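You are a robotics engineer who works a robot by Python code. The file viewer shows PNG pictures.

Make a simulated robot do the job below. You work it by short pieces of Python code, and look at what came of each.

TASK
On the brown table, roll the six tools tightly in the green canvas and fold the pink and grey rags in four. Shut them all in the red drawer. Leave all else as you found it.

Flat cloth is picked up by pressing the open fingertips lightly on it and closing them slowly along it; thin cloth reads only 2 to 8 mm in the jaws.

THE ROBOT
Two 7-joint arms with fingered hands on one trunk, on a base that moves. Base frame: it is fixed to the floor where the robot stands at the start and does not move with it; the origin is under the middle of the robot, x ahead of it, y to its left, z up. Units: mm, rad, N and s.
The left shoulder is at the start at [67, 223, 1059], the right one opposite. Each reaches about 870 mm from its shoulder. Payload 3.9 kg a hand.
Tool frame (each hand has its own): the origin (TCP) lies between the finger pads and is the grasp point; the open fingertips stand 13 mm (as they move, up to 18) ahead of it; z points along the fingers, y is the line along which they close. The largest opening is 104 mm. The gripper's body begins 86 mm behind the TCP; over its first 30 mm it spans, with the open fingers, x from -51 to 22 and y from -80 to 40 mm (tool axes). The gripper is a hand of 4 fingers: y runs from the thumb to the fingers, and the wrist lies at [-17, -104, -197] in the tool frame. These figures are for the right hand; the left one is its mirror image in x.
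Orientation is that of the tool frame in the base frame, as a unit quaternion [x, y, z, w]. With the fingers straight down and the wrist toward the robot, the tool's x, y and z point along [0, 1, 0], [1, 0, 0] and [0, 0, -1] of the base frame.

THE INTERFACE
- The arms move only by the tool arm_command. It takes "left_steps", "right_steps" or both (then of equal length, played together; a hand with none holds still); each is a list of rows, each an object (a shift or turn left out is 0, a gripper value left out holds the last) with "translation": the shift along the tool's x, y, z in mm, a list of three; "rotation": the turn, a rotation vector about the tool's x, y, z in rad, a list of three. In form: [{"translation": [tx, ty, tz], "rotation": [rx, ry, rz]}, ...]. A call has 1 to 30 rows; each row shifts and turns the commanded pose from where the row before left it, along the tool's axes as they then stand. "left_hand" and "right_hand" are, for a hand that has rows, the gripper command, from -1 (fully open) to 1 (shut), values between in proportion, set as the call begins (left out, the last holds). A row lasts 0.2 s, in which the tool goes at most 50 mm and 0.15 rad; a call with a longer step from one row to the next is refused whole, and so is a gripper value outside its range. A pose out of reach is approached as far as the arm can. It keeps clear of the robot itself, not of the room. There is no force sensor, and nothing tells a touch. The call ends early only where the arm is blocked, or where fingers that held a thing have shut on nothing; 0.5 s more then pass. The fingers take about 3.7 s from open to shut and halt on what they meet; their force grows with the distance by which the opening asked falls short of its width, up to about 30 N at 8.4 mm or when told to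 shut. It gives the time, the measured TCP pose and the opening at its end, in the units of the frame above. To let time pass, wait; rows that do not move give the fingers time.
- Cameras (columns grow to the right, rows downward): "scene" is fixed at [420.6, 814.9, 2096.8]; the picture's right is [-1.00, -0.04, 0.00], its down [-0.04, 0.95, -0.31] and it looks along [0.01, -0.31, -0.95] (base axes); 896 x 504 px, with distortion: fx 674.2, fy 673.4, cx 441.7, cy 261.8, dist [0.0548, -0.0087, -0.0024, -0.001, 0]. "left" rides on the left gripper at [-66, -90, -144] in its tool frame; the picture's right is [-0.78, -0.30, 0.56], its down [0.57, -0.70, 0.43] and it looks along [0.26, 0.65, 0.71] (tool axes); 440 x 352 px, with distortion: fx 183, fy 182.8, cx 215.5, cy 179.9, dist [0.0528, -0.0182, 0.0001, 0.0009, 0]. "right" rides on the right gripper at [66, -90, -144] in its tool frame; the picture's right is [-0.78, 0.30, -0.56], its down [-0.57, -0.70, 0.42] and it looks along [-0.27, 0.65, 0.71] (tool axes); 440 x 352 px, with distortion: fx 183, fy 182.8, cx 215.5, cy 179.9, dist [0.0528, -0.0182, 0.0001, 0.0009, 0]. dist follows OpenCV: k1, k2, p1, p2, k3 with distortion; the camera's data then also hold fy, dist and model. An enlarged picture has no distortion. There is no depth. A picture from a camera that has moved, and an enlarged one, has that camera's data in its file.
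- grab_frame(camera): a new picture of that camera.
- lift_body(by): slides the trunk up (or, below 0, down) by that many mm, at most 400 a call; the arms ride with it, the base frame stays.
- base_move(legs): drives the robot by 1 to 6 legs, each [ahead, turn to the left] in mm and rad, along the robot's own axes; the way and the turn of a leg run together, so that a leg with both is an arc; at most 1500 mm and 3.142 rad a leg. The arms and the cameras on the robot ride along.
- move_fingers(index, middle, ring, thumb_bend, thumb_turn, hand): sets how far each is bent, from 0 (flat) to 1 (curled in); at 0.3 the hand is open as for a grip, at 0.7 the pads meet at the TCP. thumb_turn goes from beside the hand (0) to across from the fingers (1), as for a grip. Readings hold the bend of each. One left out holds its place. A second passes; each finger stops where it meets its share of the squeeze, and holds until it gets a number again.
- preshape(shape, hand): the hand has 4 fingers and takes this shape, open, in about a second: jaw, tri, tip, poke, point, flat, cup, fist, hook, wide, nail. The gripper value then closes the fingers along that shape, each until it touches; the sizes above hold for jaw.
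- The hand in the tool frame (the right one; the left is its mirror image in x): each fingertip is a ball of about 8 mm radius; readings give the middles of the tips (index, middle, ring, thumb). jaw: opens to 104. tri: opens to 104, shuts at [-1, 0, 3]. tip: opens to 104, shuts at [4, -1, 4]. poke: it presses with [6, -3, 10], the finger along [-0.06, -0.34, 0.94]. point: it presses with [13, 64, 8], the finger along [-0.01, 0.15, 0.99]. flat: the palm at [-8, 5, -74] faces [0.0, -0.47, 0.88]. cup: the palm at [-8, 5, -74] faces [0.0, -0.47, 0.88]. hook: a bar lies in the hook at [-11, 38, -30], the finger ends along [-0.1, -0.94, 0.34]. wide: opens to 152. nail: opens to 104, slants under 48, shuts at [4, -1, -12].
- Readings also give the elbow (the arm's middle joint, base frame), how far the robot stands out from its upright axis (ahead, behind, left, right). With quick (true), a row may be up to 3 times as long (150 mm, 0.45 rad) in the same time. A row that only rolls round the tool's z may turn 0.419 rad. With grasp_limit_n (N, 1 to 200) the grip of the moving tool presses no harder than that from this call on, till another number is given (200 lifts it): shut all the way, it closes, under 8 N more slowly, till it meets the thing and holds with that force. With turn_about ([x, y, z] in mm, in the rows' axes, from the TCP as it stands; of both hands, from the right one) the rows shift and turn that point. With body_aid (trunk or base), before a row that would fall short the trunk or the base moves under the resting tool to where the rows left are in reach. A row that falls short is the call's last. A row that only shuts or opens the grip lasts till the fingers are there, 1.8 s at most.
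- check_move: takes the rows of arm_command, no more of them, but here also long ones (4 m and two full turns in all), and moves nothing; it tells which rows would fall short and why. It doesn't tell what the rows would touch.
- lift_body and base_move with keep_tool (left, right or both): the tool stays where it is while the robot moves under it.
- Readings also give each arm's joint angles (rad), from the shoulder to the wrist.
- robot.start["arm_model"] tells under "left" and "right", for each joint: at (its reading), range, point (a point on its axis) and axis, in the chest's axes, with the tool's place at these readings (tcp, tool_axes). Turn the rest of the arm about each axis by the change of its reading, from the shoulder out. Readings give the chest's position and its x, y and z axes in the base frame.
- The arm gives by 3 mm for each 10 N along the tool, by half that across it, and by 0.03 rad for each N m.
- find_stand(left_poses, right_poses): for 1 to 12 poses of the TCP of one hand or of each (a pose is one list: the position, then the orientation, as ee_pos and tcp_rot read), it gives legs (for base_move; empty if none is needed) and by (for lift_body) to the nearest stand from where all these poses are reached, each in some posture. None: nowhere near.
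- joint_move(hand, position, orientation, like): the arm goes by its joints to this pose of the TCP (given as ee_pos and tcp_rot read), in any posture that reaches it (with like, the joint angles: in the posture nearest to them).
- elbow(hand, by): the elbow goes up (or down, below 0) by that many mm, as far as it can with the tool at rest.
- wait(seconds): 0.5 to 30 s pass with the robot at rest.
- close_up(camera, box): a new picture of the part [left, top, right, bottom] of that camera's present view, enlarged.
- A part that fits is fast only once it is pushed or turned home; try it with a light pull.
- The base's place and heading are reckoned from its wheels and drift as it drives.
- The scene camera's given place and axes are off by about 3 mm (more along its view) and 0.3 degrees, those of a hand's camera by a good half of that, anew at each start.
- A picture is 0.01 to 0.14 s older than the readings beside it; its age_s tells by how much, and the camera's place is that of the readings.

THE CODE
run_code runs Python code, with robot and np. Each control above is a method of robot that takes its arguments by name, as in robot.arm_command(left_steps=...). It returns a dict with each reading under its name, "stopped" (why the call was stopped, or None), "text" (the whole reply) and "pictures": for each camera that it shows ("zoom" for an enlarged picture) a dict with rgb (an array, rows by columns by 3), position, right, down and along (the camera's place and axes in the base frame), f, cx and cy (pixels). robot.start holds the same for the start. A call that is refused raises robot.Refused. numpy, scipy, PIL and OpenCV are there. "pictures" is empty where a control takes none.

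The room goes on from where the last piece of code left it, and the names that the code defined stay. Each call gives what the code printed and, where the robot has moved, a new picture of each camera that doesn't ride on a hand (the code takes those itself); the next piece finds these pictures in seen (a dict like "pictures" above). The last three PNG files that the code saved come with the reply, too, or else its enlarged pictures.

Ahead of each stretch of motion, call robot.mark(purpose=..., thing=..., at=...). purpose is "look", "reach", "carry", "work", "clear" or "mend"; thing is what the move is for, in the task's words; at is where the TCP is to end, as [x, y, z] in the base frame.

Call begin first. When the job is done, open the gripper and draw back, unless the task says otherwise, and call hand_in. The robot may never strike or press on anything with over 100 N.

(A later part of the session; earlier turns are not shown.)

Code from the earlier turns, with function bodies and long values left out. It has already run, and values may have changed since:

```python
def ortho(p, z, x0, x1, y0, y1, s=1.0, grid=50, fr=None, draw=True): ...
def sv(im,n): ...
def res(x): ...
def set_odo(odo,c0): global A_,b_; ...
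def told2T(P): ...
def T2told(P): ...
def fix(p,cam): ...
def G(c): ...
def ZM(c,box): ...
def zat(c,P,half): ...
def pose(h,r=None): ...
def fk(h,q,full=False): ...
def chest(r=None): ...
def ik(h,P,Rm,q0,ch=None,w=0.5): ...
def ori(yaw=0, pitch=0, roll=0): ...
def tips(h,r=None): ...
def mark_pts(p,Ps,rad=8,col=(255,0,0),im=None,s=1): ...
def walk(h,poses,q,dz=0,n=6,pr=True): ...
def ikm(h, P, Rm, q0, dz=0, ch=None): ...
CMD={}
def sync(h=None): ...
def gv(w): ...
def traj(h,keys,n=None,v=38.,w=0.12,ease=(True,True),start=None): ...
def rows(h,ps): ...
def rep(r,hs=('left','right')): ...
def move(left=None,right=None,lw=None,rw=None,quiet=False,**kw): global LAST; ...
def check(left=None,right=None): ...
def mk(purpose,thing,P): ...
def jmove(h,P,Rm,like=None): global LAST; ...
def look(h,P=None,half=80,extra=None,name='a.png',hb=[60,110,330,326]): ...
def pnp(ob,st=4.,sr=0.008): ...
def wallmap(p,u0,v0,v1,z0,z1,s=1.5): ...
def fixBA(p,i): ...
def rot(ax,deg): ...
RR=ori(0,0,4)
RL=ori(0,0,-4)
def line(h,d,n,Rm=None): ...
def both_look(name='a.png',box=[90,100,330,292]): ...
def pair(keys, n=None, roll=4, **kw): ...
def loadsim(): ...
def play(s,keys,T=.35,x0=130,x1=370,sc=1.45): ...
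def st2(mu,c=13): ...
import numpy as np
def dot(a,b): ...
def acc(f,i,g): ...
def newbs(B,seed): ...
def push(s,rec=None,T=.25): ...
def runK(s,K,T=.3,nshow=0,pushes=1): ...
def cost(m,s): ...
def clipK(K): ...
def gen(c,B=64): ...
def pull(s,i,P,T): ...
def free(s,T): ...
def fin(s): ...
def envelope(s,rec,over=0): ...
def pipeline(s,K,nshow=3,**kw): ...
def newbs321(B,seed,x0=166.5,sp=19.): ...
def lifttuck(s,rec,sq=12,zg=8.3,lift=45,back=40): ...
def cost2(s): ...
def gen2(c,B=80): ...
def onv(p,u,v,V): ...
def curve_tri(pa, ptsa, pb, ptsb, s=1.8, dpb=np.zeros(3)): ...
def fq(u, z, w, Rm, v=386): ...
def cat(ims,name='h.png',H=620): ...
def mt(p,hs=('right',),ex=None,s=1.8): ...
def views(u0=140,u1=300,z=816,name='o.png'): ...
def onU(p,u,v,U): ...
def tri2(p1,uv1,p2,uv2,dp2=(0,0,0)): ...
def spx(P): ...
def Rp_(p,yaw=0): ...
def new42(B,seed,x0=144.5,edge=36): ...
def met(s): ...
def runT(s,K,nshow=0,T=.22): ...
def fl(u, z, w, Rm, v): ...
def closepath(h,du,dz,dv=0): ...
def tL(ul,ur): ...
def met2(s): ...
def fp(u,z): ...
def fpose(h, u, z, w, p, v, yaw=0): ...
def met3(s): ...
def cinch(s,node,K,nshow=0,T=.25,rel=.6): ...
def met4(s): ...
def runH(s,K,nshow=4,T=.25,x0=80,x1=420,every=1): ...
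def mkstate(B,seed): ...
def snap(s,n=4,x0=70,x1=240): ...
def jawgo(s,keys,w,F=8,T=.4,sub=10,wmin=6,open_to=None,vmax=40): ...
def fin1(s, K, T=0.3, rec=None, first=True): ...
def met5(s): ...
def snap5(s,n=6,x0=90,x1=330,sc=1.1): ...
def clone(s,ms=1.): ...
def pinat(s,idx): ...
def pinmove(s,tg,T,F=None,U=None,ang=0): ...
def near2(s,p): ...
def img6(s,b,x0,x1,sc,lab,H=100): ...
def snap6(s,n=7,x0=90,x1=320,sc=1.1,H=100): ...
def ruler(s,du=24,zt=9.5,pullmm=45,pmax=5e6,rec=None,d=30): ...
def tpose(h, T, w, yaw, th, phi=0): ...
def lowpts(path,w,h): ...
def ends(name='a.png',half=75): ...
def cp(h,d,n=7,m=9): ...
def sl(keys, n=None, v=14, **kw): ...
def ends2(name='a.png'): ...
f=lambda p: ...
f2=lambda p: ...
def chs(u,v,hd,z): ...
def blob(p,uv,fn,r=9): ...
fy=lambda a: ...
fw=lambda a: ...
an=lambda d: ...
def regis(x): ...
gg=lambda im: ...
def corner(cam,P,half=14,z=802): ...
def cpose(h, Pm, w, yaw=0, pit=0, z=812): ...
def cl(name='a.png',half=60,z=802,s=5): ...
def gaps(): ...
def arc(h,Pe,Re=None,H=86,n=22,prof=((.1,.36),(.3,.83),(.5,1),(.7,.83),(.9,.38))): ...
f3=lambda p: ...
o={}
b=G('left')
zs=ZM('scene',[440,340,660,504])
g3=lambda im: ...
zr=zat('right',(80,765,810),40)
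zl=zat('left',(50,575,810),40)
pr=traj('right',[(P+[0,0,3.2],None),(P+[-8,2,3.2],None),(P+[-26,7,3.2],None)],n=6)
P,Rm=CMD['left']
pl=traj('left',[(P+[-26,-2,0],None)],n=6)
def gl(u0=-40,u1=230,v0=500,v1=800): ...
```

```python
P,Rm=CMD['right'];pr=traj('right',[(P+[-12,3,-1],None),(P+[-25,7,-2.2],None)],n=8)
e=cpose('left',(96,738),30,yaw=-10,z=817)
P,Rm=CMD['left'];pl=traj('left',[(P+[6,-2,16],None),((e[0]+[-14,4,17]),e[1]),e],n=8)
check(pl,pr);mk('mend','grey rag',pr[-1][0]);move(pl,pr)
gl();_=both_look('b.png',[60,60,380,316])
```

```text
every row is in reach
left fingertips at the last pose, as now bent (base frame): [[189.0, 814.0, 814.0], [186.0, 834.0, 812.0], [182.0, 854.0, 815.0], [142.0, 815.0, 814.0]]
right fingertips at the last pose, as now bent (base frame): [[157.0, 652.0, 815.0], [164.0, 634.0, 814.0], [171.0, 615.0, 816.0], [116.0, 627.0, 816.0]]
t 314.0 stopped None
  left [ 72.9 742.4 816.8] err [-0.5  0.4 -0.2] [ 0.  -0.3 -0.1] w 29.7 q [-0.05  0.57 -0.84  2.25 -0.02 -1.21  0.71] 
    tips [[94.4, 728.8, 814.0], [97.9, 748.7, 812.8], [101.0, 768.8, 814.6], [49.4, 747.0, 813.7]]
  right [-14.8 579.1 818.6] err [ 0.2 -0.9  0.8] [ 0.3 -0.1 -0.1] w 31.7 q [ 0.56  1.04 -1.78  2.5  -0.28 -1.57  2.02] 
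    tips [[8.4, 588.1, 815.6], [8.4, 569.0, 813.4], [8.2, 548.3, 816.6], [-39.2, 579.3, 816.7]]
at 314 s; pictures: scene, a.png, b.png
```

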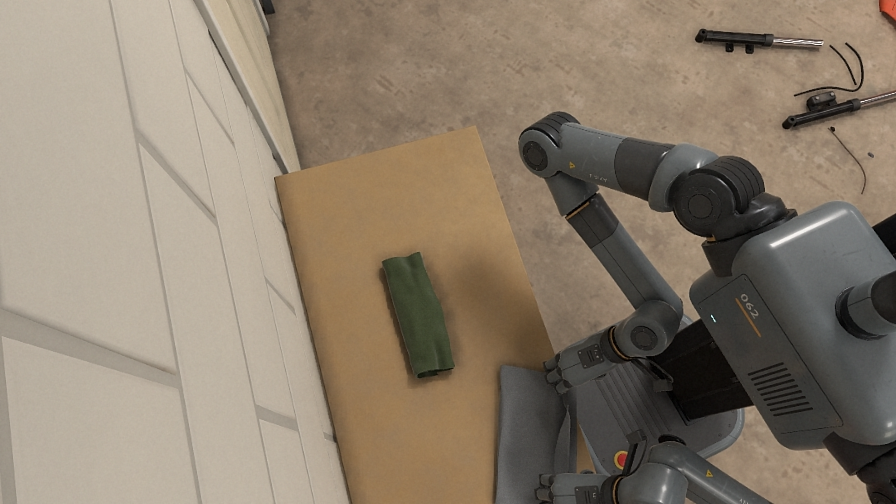

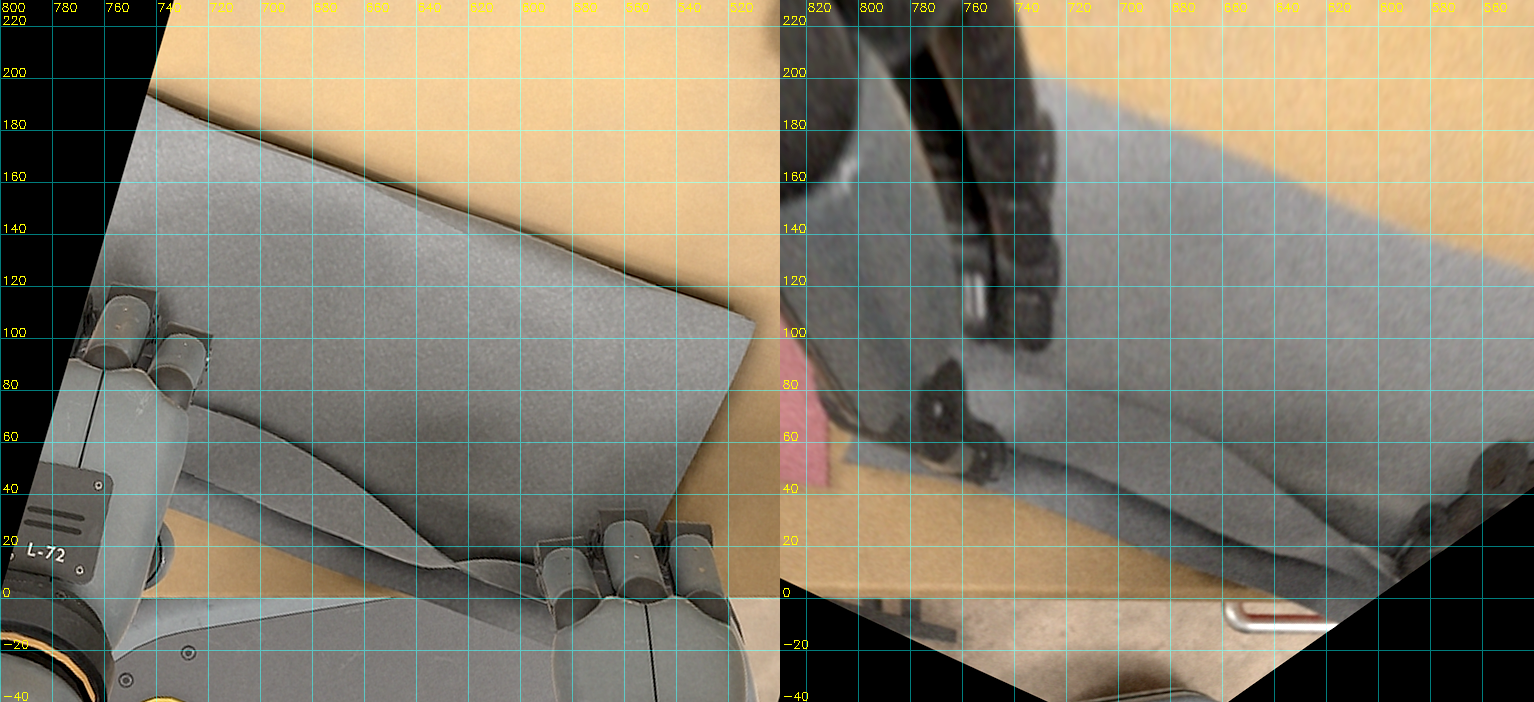

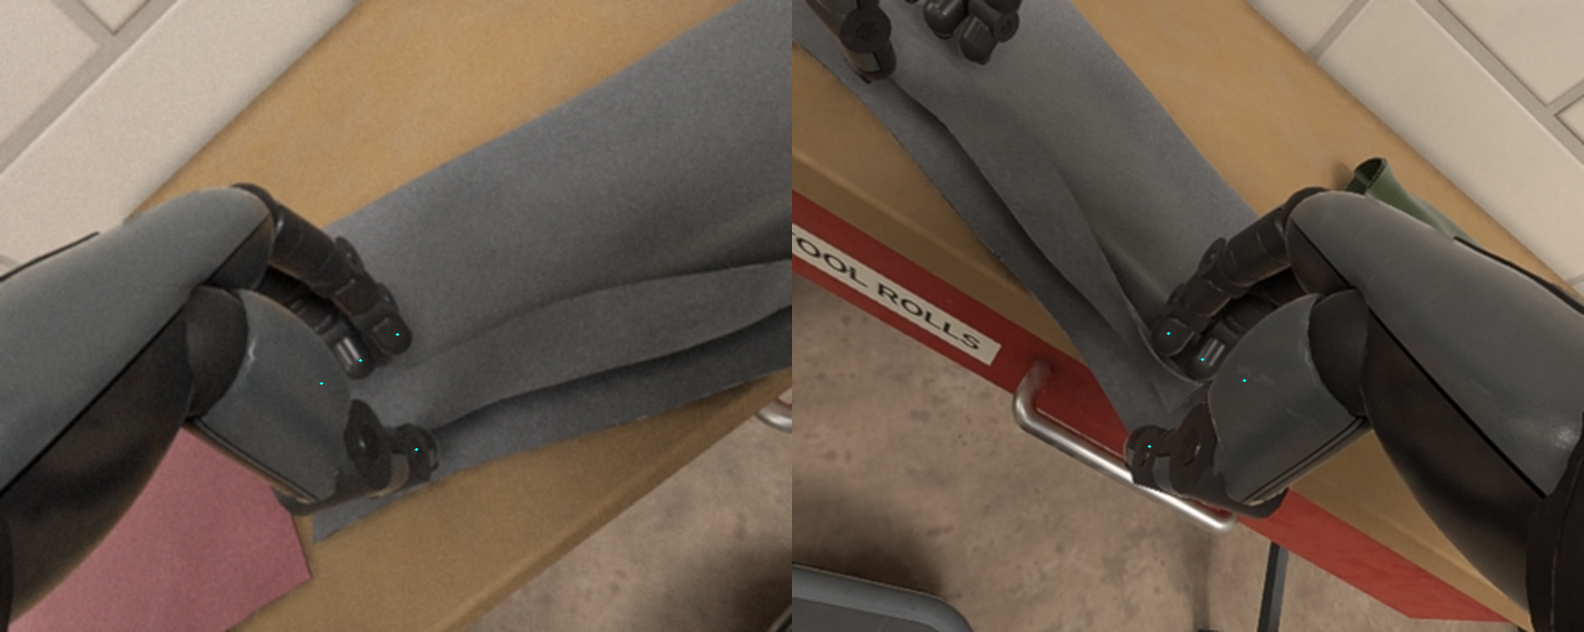

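```python
def ipose(h,Pi,w,yaw=0,pit=0,k=0):
    # told TCP for the told centre of fingertip k (0 index,1 middle,2 ring,3 thumb)
    sx=1 if h=='right' else -1
    Rm=rot('z',yaw)@rot('y',pit)@(RR if h=='right' else RL)
    d=[[9*sx,w/2+8,3.6],[-11*sx,w/2+8,4],[-31*sx,w/2+8,1],[0,-w/2-9,2.5]][k]
    return (np.array(Pi,float)-Rm@np.array(d),Rm)
ks=[ipose('right',p,31,y,pt) for p,y,pt in [((3,603,816.5),-12,6),((11,635,816.5),-28,14),((23,670,816.5),-36,18),((39,710,816.5),-40,18),((55,755,816.5),-40,18),((68,810,816.5),-40,18)]]
pr=traj('right',ks,v=16,w=.1);print(len(pr))
P,Rm=CMD['left'];pl=traj('left',[(P+[10,8,30],None),((140,900,900),ori(-25,0,-4)),((150,985,905),ori(-25,0,-4))],n=9)
check(pl,pr)
print(lowpts(pr,31,'right')[::3].round().reshape(-1,15))
```

```text
19
every row is in reach
left fingertips at the last pose, as now bent (base frame): [[175.0, 1062.0, 902.0], [177.0, 1082.0, 900.0], [178.0, 1102.0, 903.0], [129.0, 1075.0, 902.0]]
right fingertips at the last pose, as now bent (base frame): [[136.0, 880.0, 817.0], [129.0, 862.0, 815.0], [123.0, 842.0, 818.0], [92.0, 887.0, 833.0]]
[[ -41.  584.  817.    7.  594.  815.    5.  547.  816. -102.  642.  969.
  -118.  556. 1016.]
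 [ -43.  615.  824.    5.  614.  816.   -9.  568.  817.  -69.  681.  983.
  -100.  601. 1031.]
 [ -29.  661.  830.   16.  649.  816.   -8.  608.  817.  -20.  721.  993.
   -65.  648. 1042.]
 [ -10.  709.  832.   32.  690.  816.    3.  653.  817.   11.  763.  995.
   -42.  694. 1045.]
 [   8.  754.  832.   49.  735.  816.   19.  698.  817.   30.  807.  995.
   -24.  740. 1044.]
 [  21.  800.  832.   63.  780.  816.   33.  744.  817.   44.  853.  995.
   -10.  786. 1044.]
 [  28.  832.  832.   70.  812.  816.   40.  776.  817.   51.  885.  995.
    -4.  818. 1044.]]
at 314 s; pictures: scene
```

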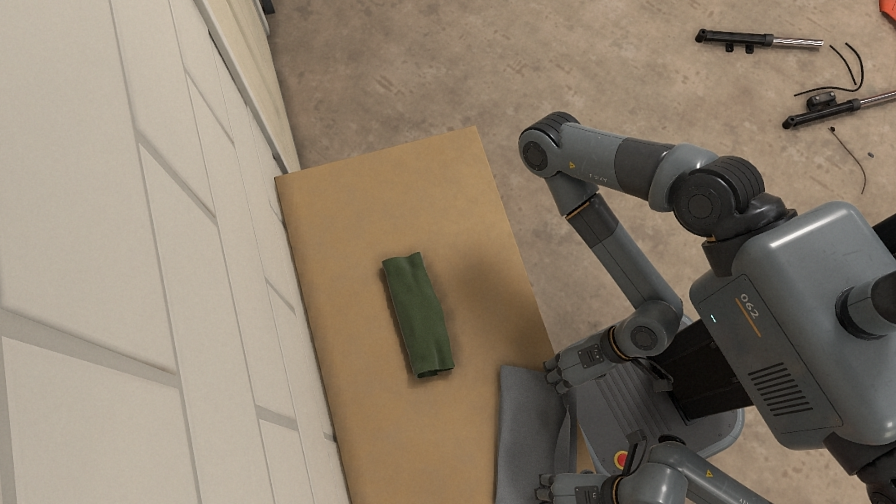

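```python
mk('mend','grey rag',pr[-1][0]);move(pl,pr[:9]);PRL=pr
def gl2(u0=-50,u1=240,v0=490,v1=830):
    zs=ZM('scene',[440,340,660,504]);a=G('right');b=G('left')
    sv(np.hstack([g3(ortho(p,803,u0,u1,v0,v1,1.8,grid=20)) for p in (zs,b,a)]),'a.png')
gl2();cat([f3(ZM('left',[200,110,440,302])),f3(ZM('right',[20,60,300,284]))],'b.png',640)
```

```text
t 316.3 stopped None
  left [149.6 985.6 905.3] err [-0.4  0.6  0.3] [-0.1 -0.1  0. ] w 29.7 q [ 0.05  0.97 -0.13  2.08  1.12 -1.16 -0.06] 
    tips [[166.9, 966.9, 902.4], [175.4, 985.2, 901.2], [183.5, 1003.9, 903.0], [128.1, 996.1, 902.3]]
  right [  1.6 679.1 828. ] err [-0.2 -0.2  1.4] [-0.   0.1  0. ] w 31.7 q [ 0.47  0.5  -1.32  2.25  0.29 -1.99  2.35] 
    tips [[23.9, 673.8, 817.9], [12.0, 658.9, 815.9], [0.5, 641.7, 819.0], [-17.4, 693.4, 833.8]]
at 316 s; pictures: scene, a.png, b.png
```

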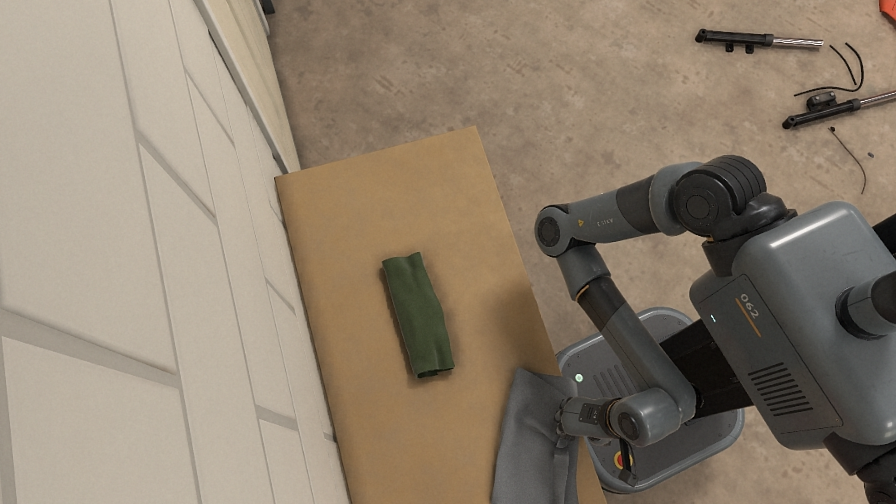

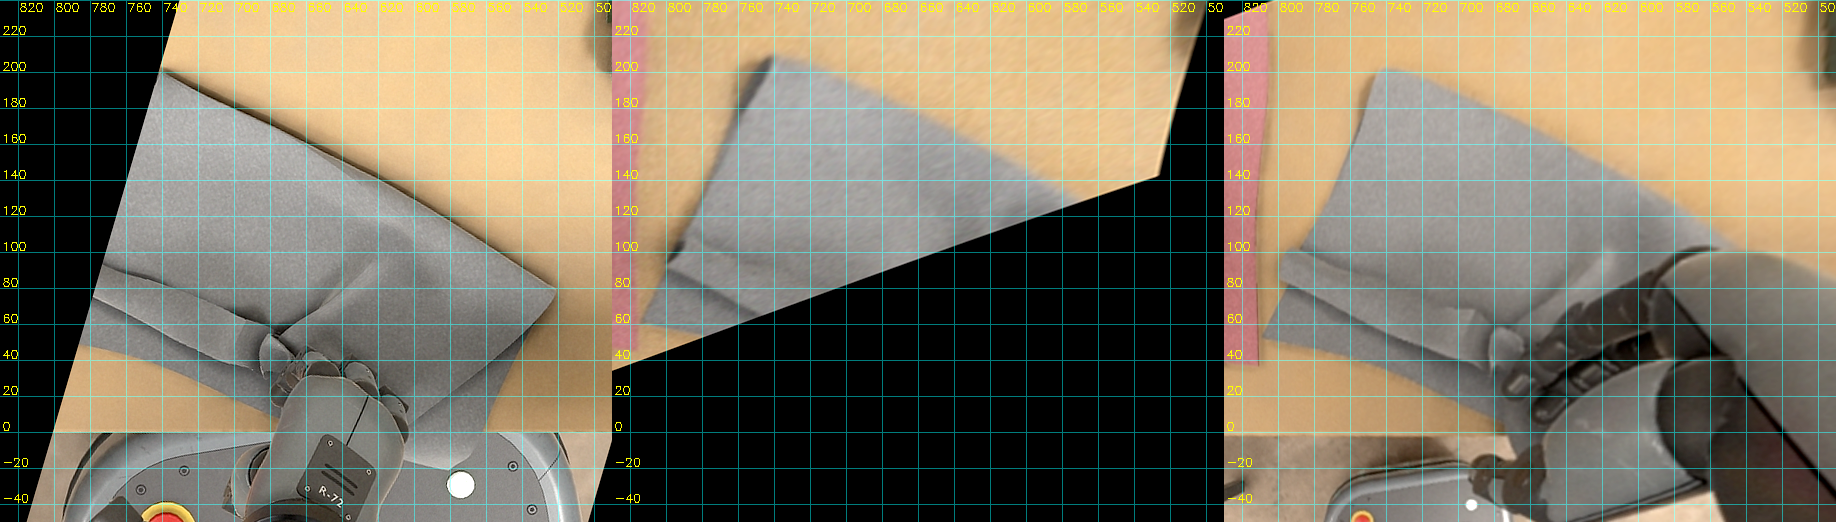

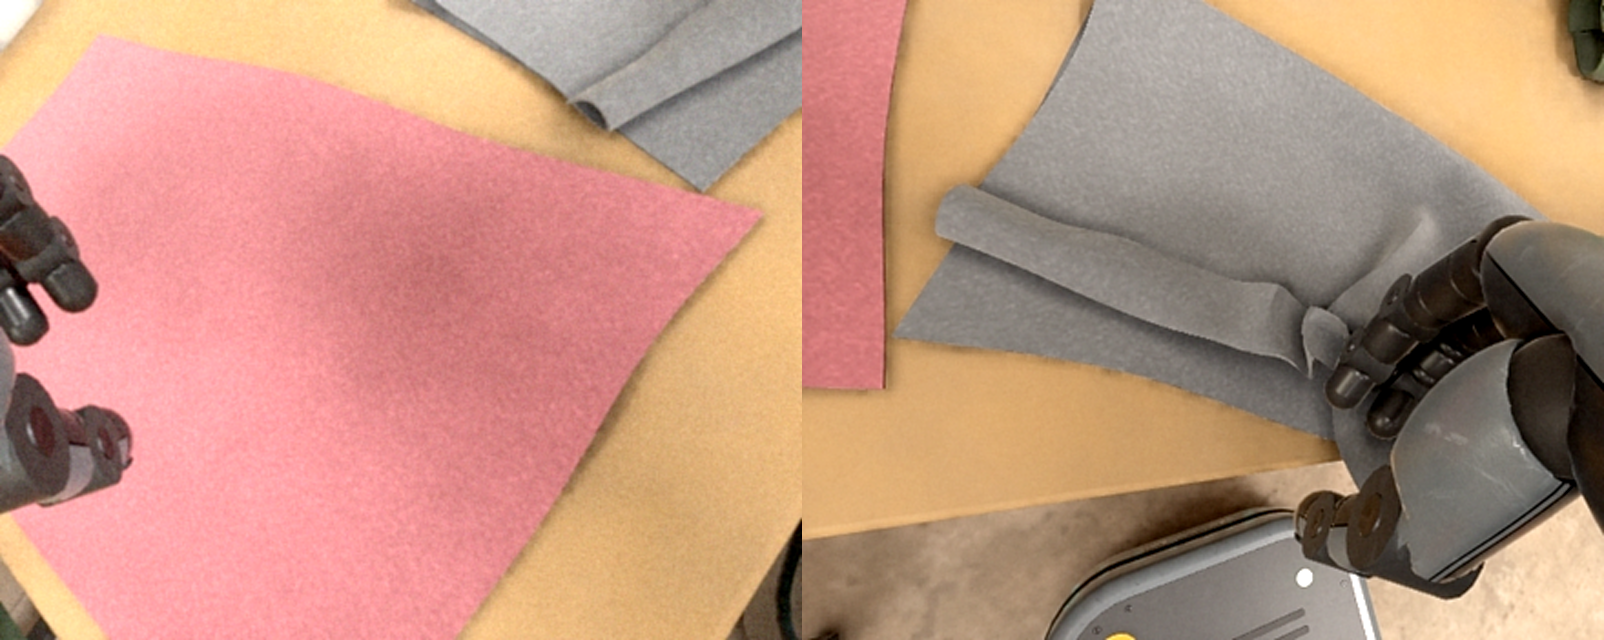

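```python
t=tips('right')
z1=zat('right',t[1]+[0,10,-5],55);z2=zat('left',t[1]+[0,10,-5],28);z3=ZM('scene',[495,355,625,470])
im1=mark_pts(z1,t,0.5,s=2,col=(0,255,255));im2=mark_pts(z2,t,0.5,s=2,col=(0,255,255))
sv(g3(np.hstack([im1,im2])),'b.png');sv(g3(np.asarray(z3['rgb'])),'a.png');print(t.round())
```

```text
[[ 24. 674. 818.]
 [ 12. 659. 816.]
 [  0. 642. 819.]
 [-17. 693. 834.]]
at 316 s; pictures: b.png, a.png
```

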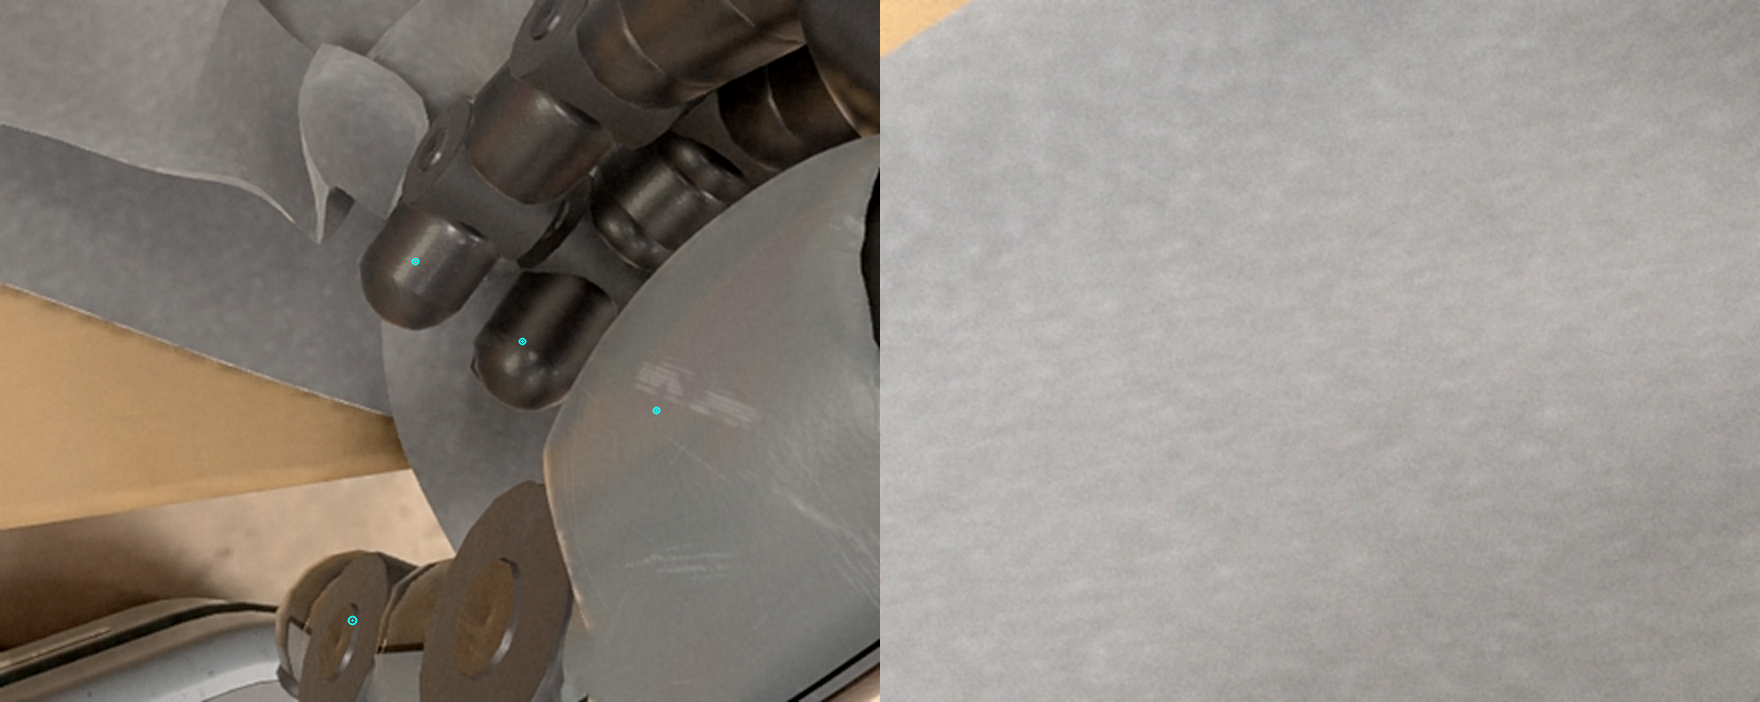

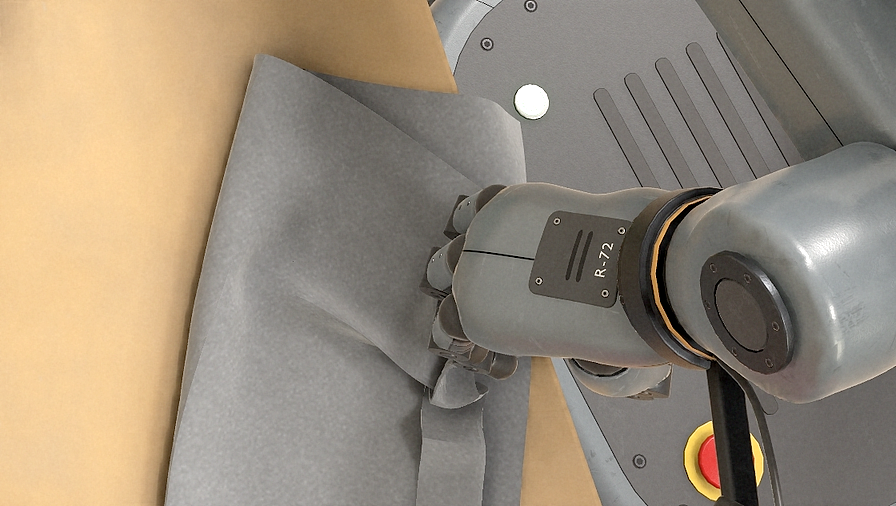

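```python
e=ipose('left',(150,740,812),30,-68,12,1)
pl=traj('left',[((140,850,890),ori(-48,6,-4)),(e[0]+[0,6,22],e[1]),e],v=35)
e2=ipose('right',(30,650,812.5),31,-26,10,1)
pr=traj('right',[(e2[0]+[0,2,3],e2[1]),e2],n=len(pl))
check(pl,pr);mk('mend','grey rag',e[0]);move(pl,pr)
gl2()
```

```text
every row is in reach
left fingertips at the last pose, as now bent (base frame): [[223.0, 830.0, 813.0], [238.0, 844.0, 812.0], [253.0, 857.0, 815.0], [199.0, 870.0, 824.0]]
right fingertips at the last pose, as now bent (base frame): [[159.0, 737.0, 814.0], [157.0, 717.0, 813.0], [155.0, 697.0, 816.0], [112.0, 732.0, 824.0]]
t 318.7 stopped None
  left [131.5 756.5 820.9] err [-0.5  0.5 -0.5] [-0.1  0.2 -0.1] w 29.7 q [ 0.5   0.67 -0.8   1.94  1.04 -1.33 -0.31] 
    tips [[130.9, 732.1, 813.2], [149.5, 739.8, 811.9], [168.4, 747.6, 813.7], [122.9, 778.9, 823.0]]
  right [ 14.4 668.8 822.4] err [-0.2 -0.6  1.1] [0.1 0.1 0. ] w 31.7 q [ 0.56  0.57 -1.45  2.26  0.2  -1.93  2.25] 
    tips [[38.4, 667.2, 815.3], [29.7, 650.2, 813.2], [21.1, 631.4, 816.4], [-7.4, 679.6, 824.8]]
at 319 s; pictures: scene, a.png
```

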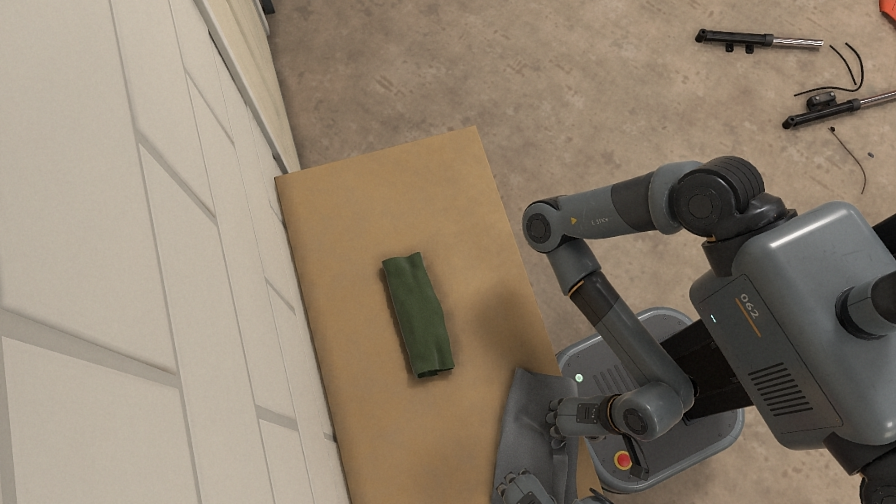

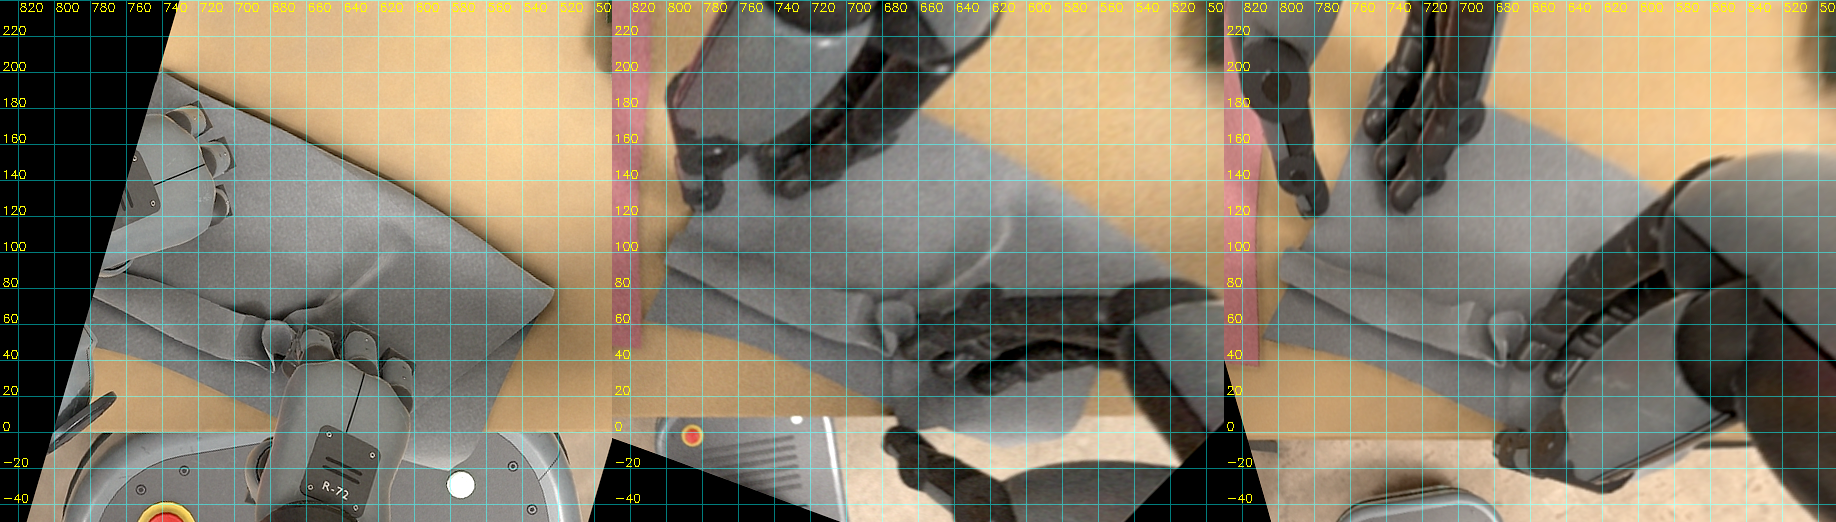

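```python
move(line('left',(0,0,-4.5),2),line('right',(0,0,-3.2),2))
```

```text
t 319.6 stopped None
  left [131.6 756.4 817.5] err [-0.4  0.5  0.6] [-0.1  0.  -0.2] w 29.7 q [ 0.5   0.67 -0.8   1.93  1.03 -1.32 -0.32] 
    tips [[131.0, 732.1, 809.8], [149.6, 739.8, 808.6], [168.5, 747.4, 810.4], [123.1, 778.9, 819.6]]
  right [ 14.6 668.6 819.4] err [-0.1 -0.8  1.3] [0.1 0.1 0. ] w 31.7 q [ 0.56  0.57 -1.45  2.25  0.2  -1.93  2.25] 
    tips [[37.0, 667.7, 812.2], [29.9, 649.9, 810.2], [21.0, 631.6, 812.3], [-7.3, 679.4, 821.8]]
at 320 s; pictures: scene
```

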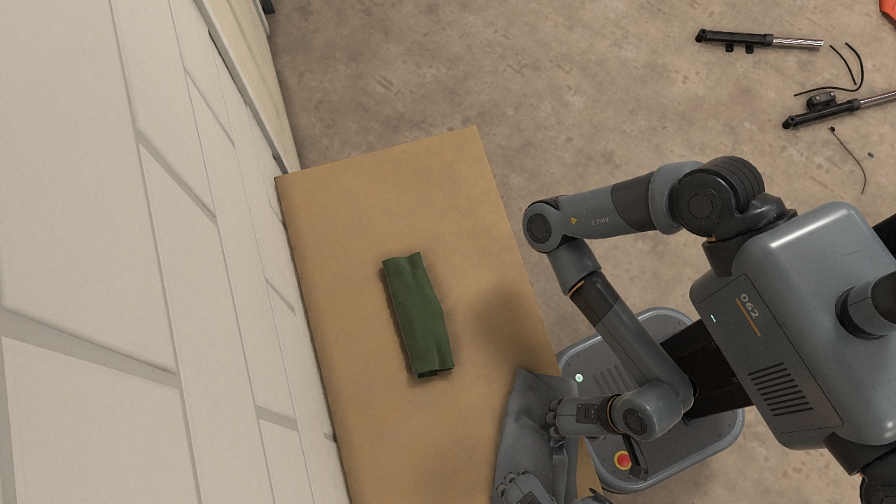

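```python
P,Rm=CMD['right'];pr=[(P+[0,0,-.9],Rm)];pr+=traj('right',[(P+[14,-38,-.9],None),(P+[17,-68,-.9],None)],n=8,start=pr[0])
mk('mend','grey rag',pr[-1][0]);move(line('left',(0,0,-1),1),pr)
gl2()
```

```text
t 321.8 stopped None
  left [131.5 756.1 817. ] err [-0.6  0.1  1.1] [-0.2  0.  -0.2] w 29.7 q [ 0.5   0.67 -0.81  1.93  1.03 -1.32 -0.32] 
    tips [[130.8, 731.7, 809.3], [149.5, 739.4, 808.1], [168.3, 747.1, 809.9], [122.9, 778.5, 819.0]]
  right [ 31.4 601.1 818.1] err [-0.2 -0.3  0.9] [0.1 0.1 0. ] w 31.7 q [ 0.5   0.84 -1.41  2.38  0.17 -1.79  2.19] 
    tips [[55.7, 600.1, 811.1], [46.7, 582.5, 808.9], [37.8, 564.1, 811.0], [9.6, 611.9, 820.5]]
at 322 s; pictures: scene, a.png
```

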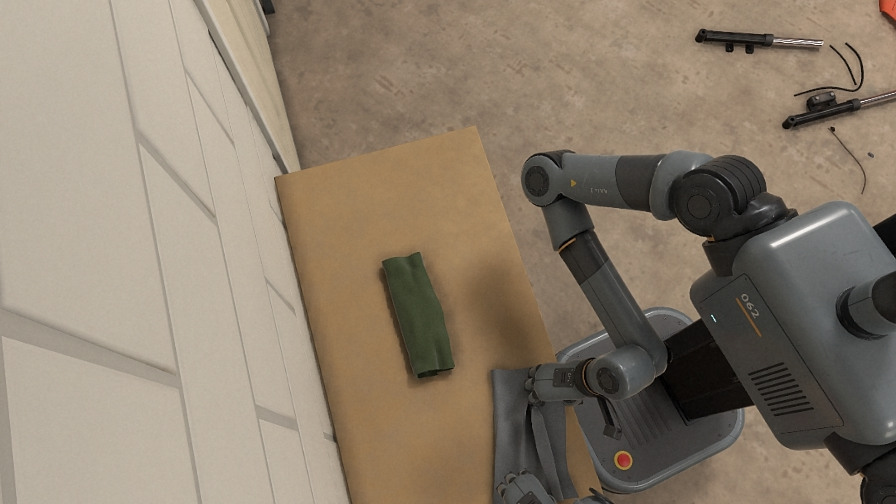

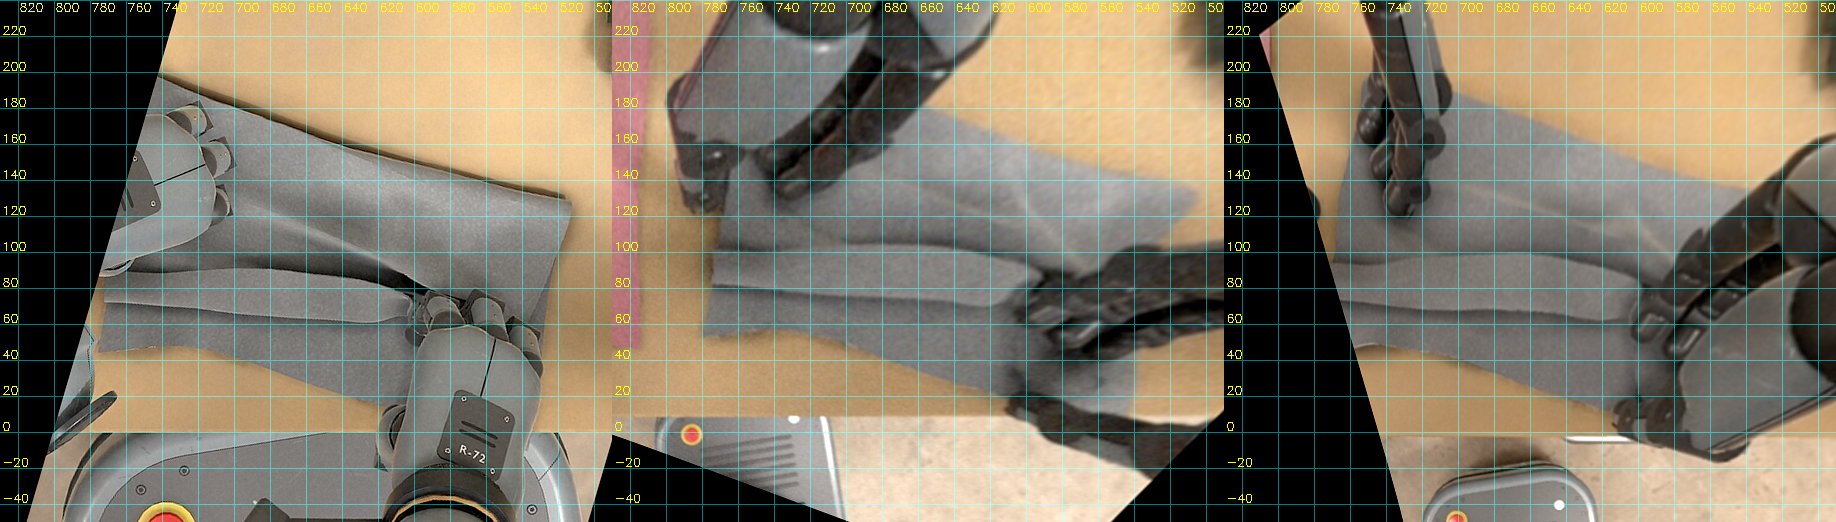

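```python
z1=zat('right',(70,650,805),100);z2=zat('left',(75,690,805),90);z3=ZM('scene',[475,355,625,504])
cat([f3(z2),f3(z1)],'b.png',700);sv(g3(ortho(z3,805,-20,210,510,800,4,grid=20)),'a.png')
```

```text
at 322 s; pictures: b.png, a.png
```

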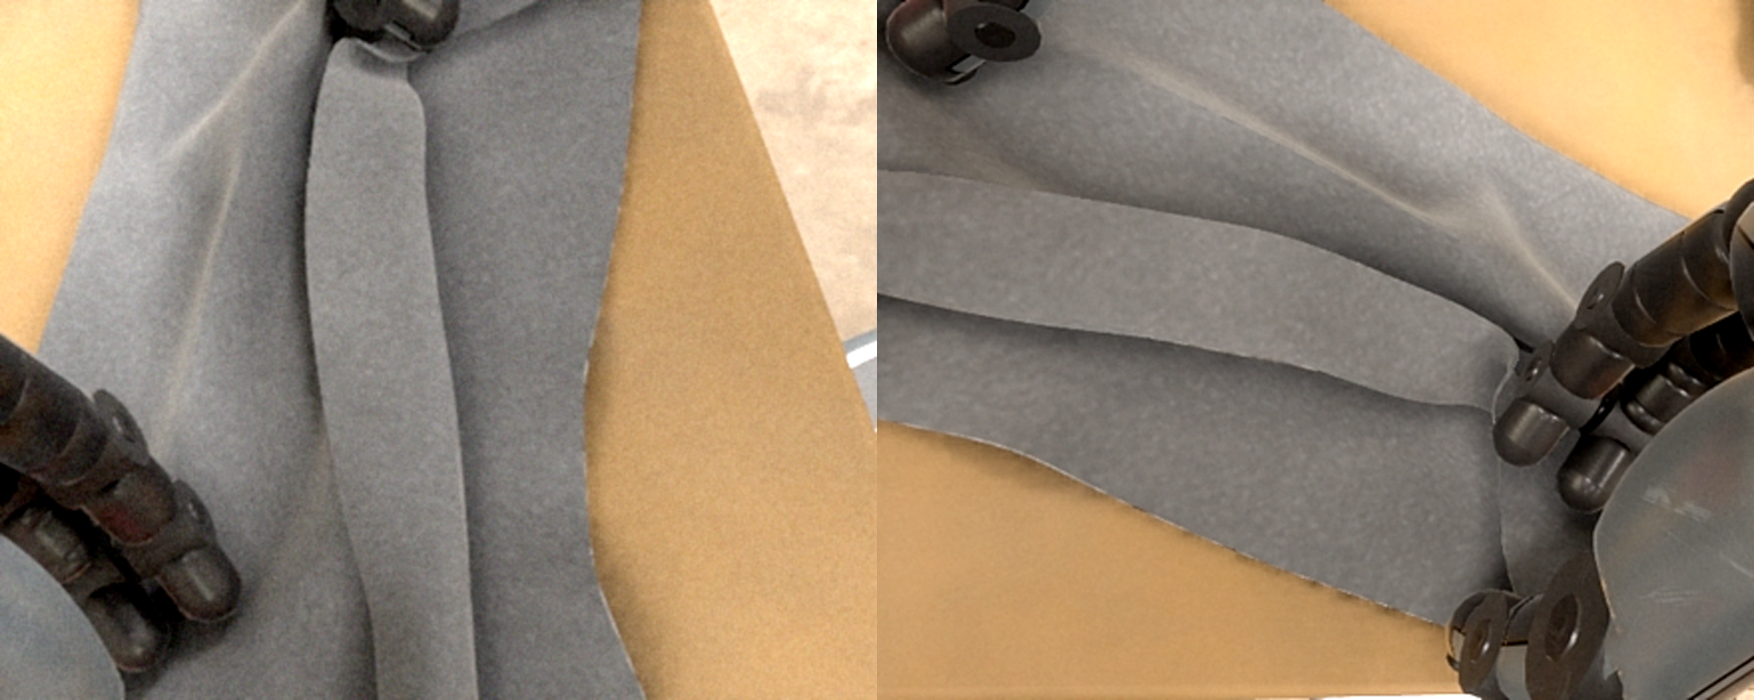

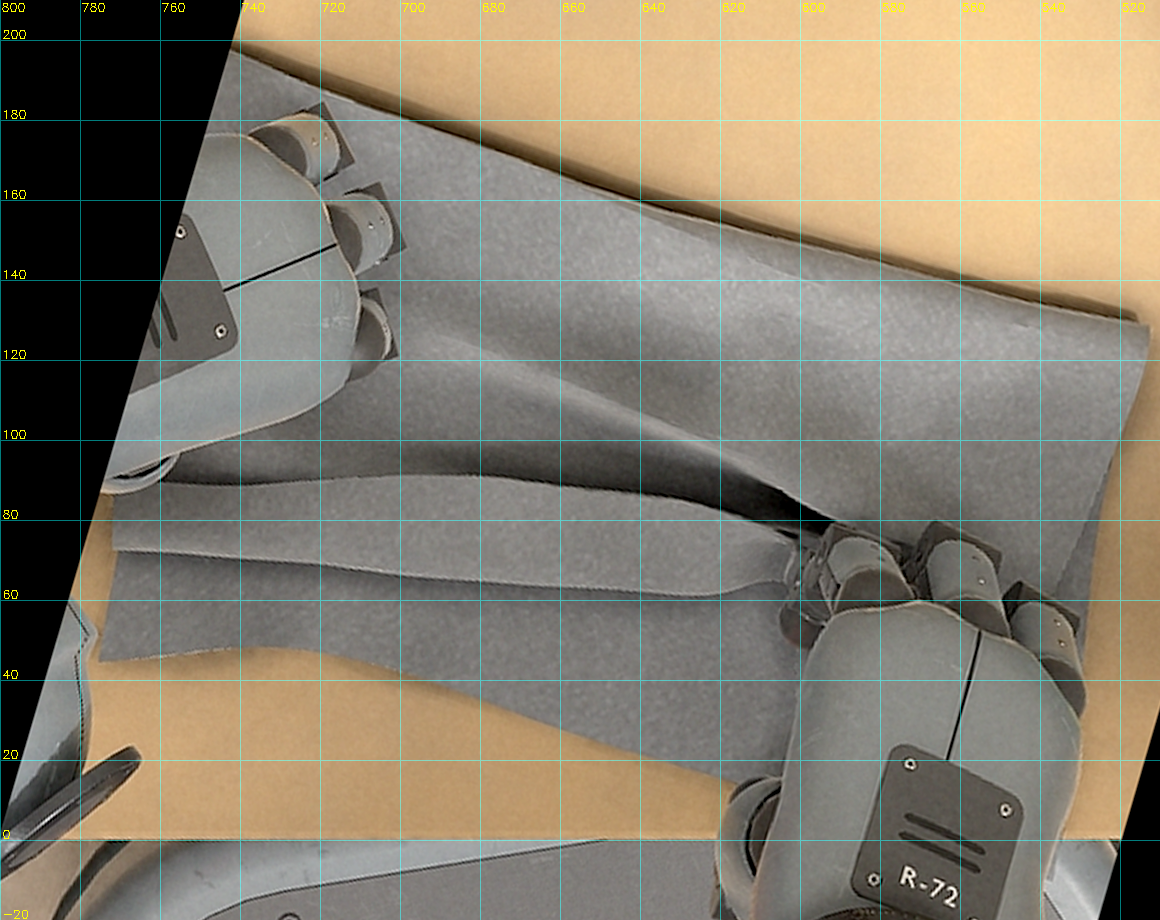

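```python
e=ipose('right',(24,580,808.3),31,2,10,1)
pr=traj('right',[e],n=8)
mk('mend','grey rag',pr[-1][0]);move(None,pr)
z3=ZM('scene',[475,355,625,504]);sv(g3(ortho(z3,805,-20,210,510,800,3,grid=20)),'a.png')
z1=zat('right',(70,670,805),100);z2=zat('left',(75,690,805),90);cat([f3(z2),f3(z1)],'b.png',600)
```

```text
t 323.9 stopped None
  right [  1.9 589.4 818.1] err [ 0.6 -0.6  1. ] [0.1 0.  0.2] w 32.3 q [ 0.54  1.06 -1.56  2.5   0.05 -1.47  1.86] 
    tips [[23.8, 599.9, 811.1], [23.4, 580.1, 809.5], [25.0, 559.8, 811.0], [-22.5, 588.6, 820.5]]
at 324 s; pictures: scene, a.png, b.png
```

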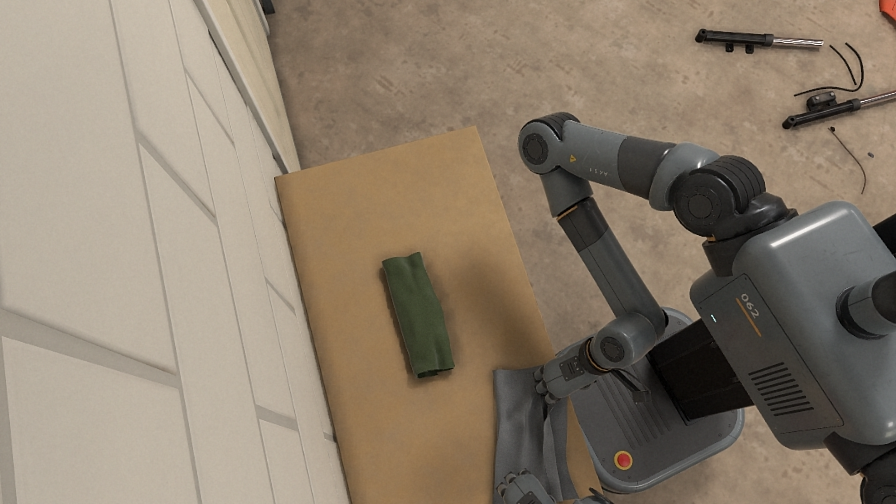

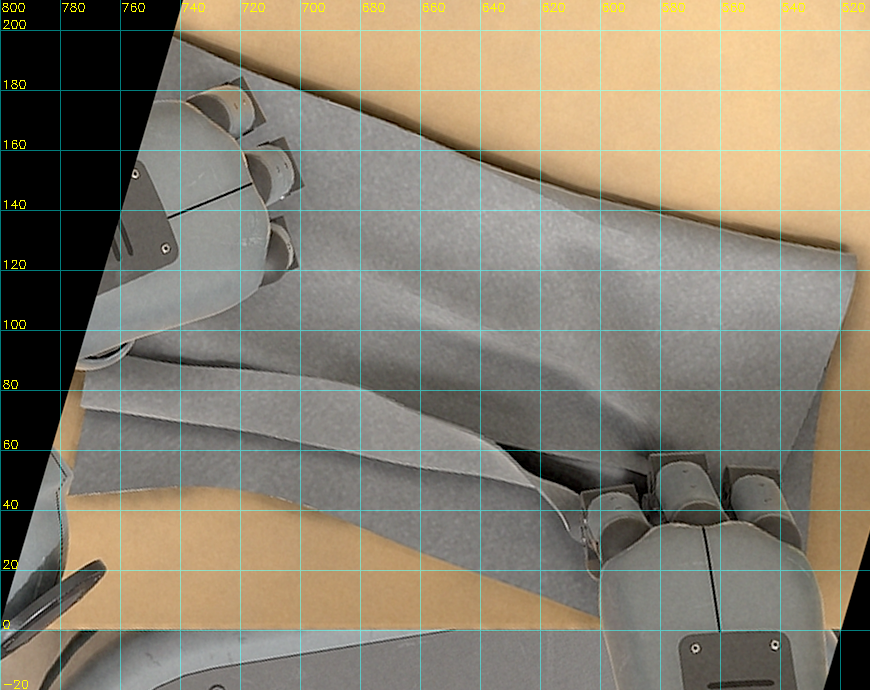

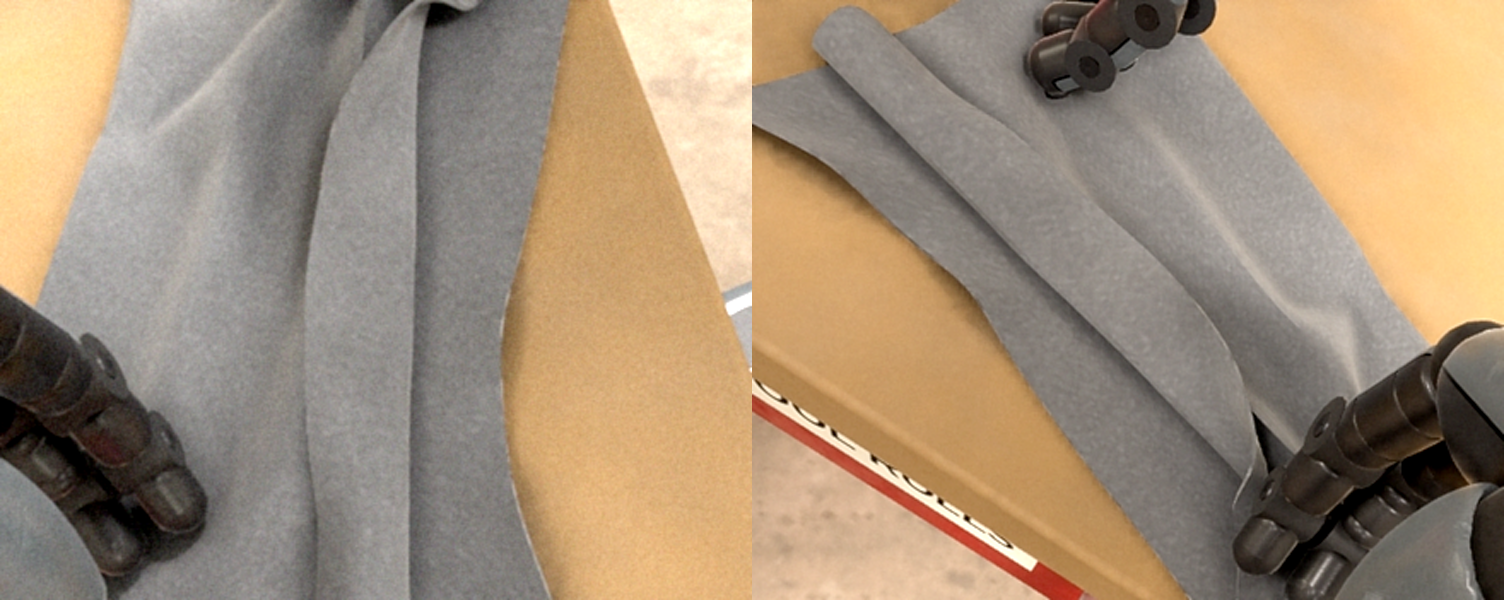

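```python
P,Rm=CMD['left']
k1=ipose('left',(128,722,820),30,-42,14,1);k2=ipose('left',(110,709,812.5),30,-14,15,1);k3=ipose('left',(98,710,812),30,-12,15,1);k4=ipose('left',(80,712,813),30,-12,15,1)
pl=traj('left',[(P+[-2,-2,7],None),k1,k2],v=25,w=.14,ease=(True,False));pl+=traj('left',[k3,k4],n=4,start=pl[-1],ease=(False,True))
check(pl);mk('mend','grey rag',pl[-1][0]);move(pl)
z3=ZM('scene',[475,355,625,504]);sv(g3(ortho(z3,805,-20,210,510,800,3,grid=20)),'a.png')
z1=zat('right',(70,690,805),70);z2=zat('left',(75,690,805),90);cat([f3(z2),f3(z1)],'b.png',600)
```

```text
every row is in reach
left fingertips at the last pose, as now bent (base frame): [[185.0, 773.0, 814.0], [182.0, 793.0, 813.0], [180.0, 813.0, 816.0], [139.0, 776.0, 827.0]]
t 326.8 stopped None
  left [ 56.3 705.9 824.1] err [-1.   0.   0.6] [-0.2  0.  -0. ] w 29.4 q [ 0.2   0.52 -0.93  2.21  0.26 -1.53  0.8 ] 
    tips [[75.7, 691.9, 815.2], [79.6, 711.7, 814.0], [83.9, 731.6, 815.8], [33.1, 711.3, 827.4]]
at 327 s; pictures: scene, a.png, b.png
```

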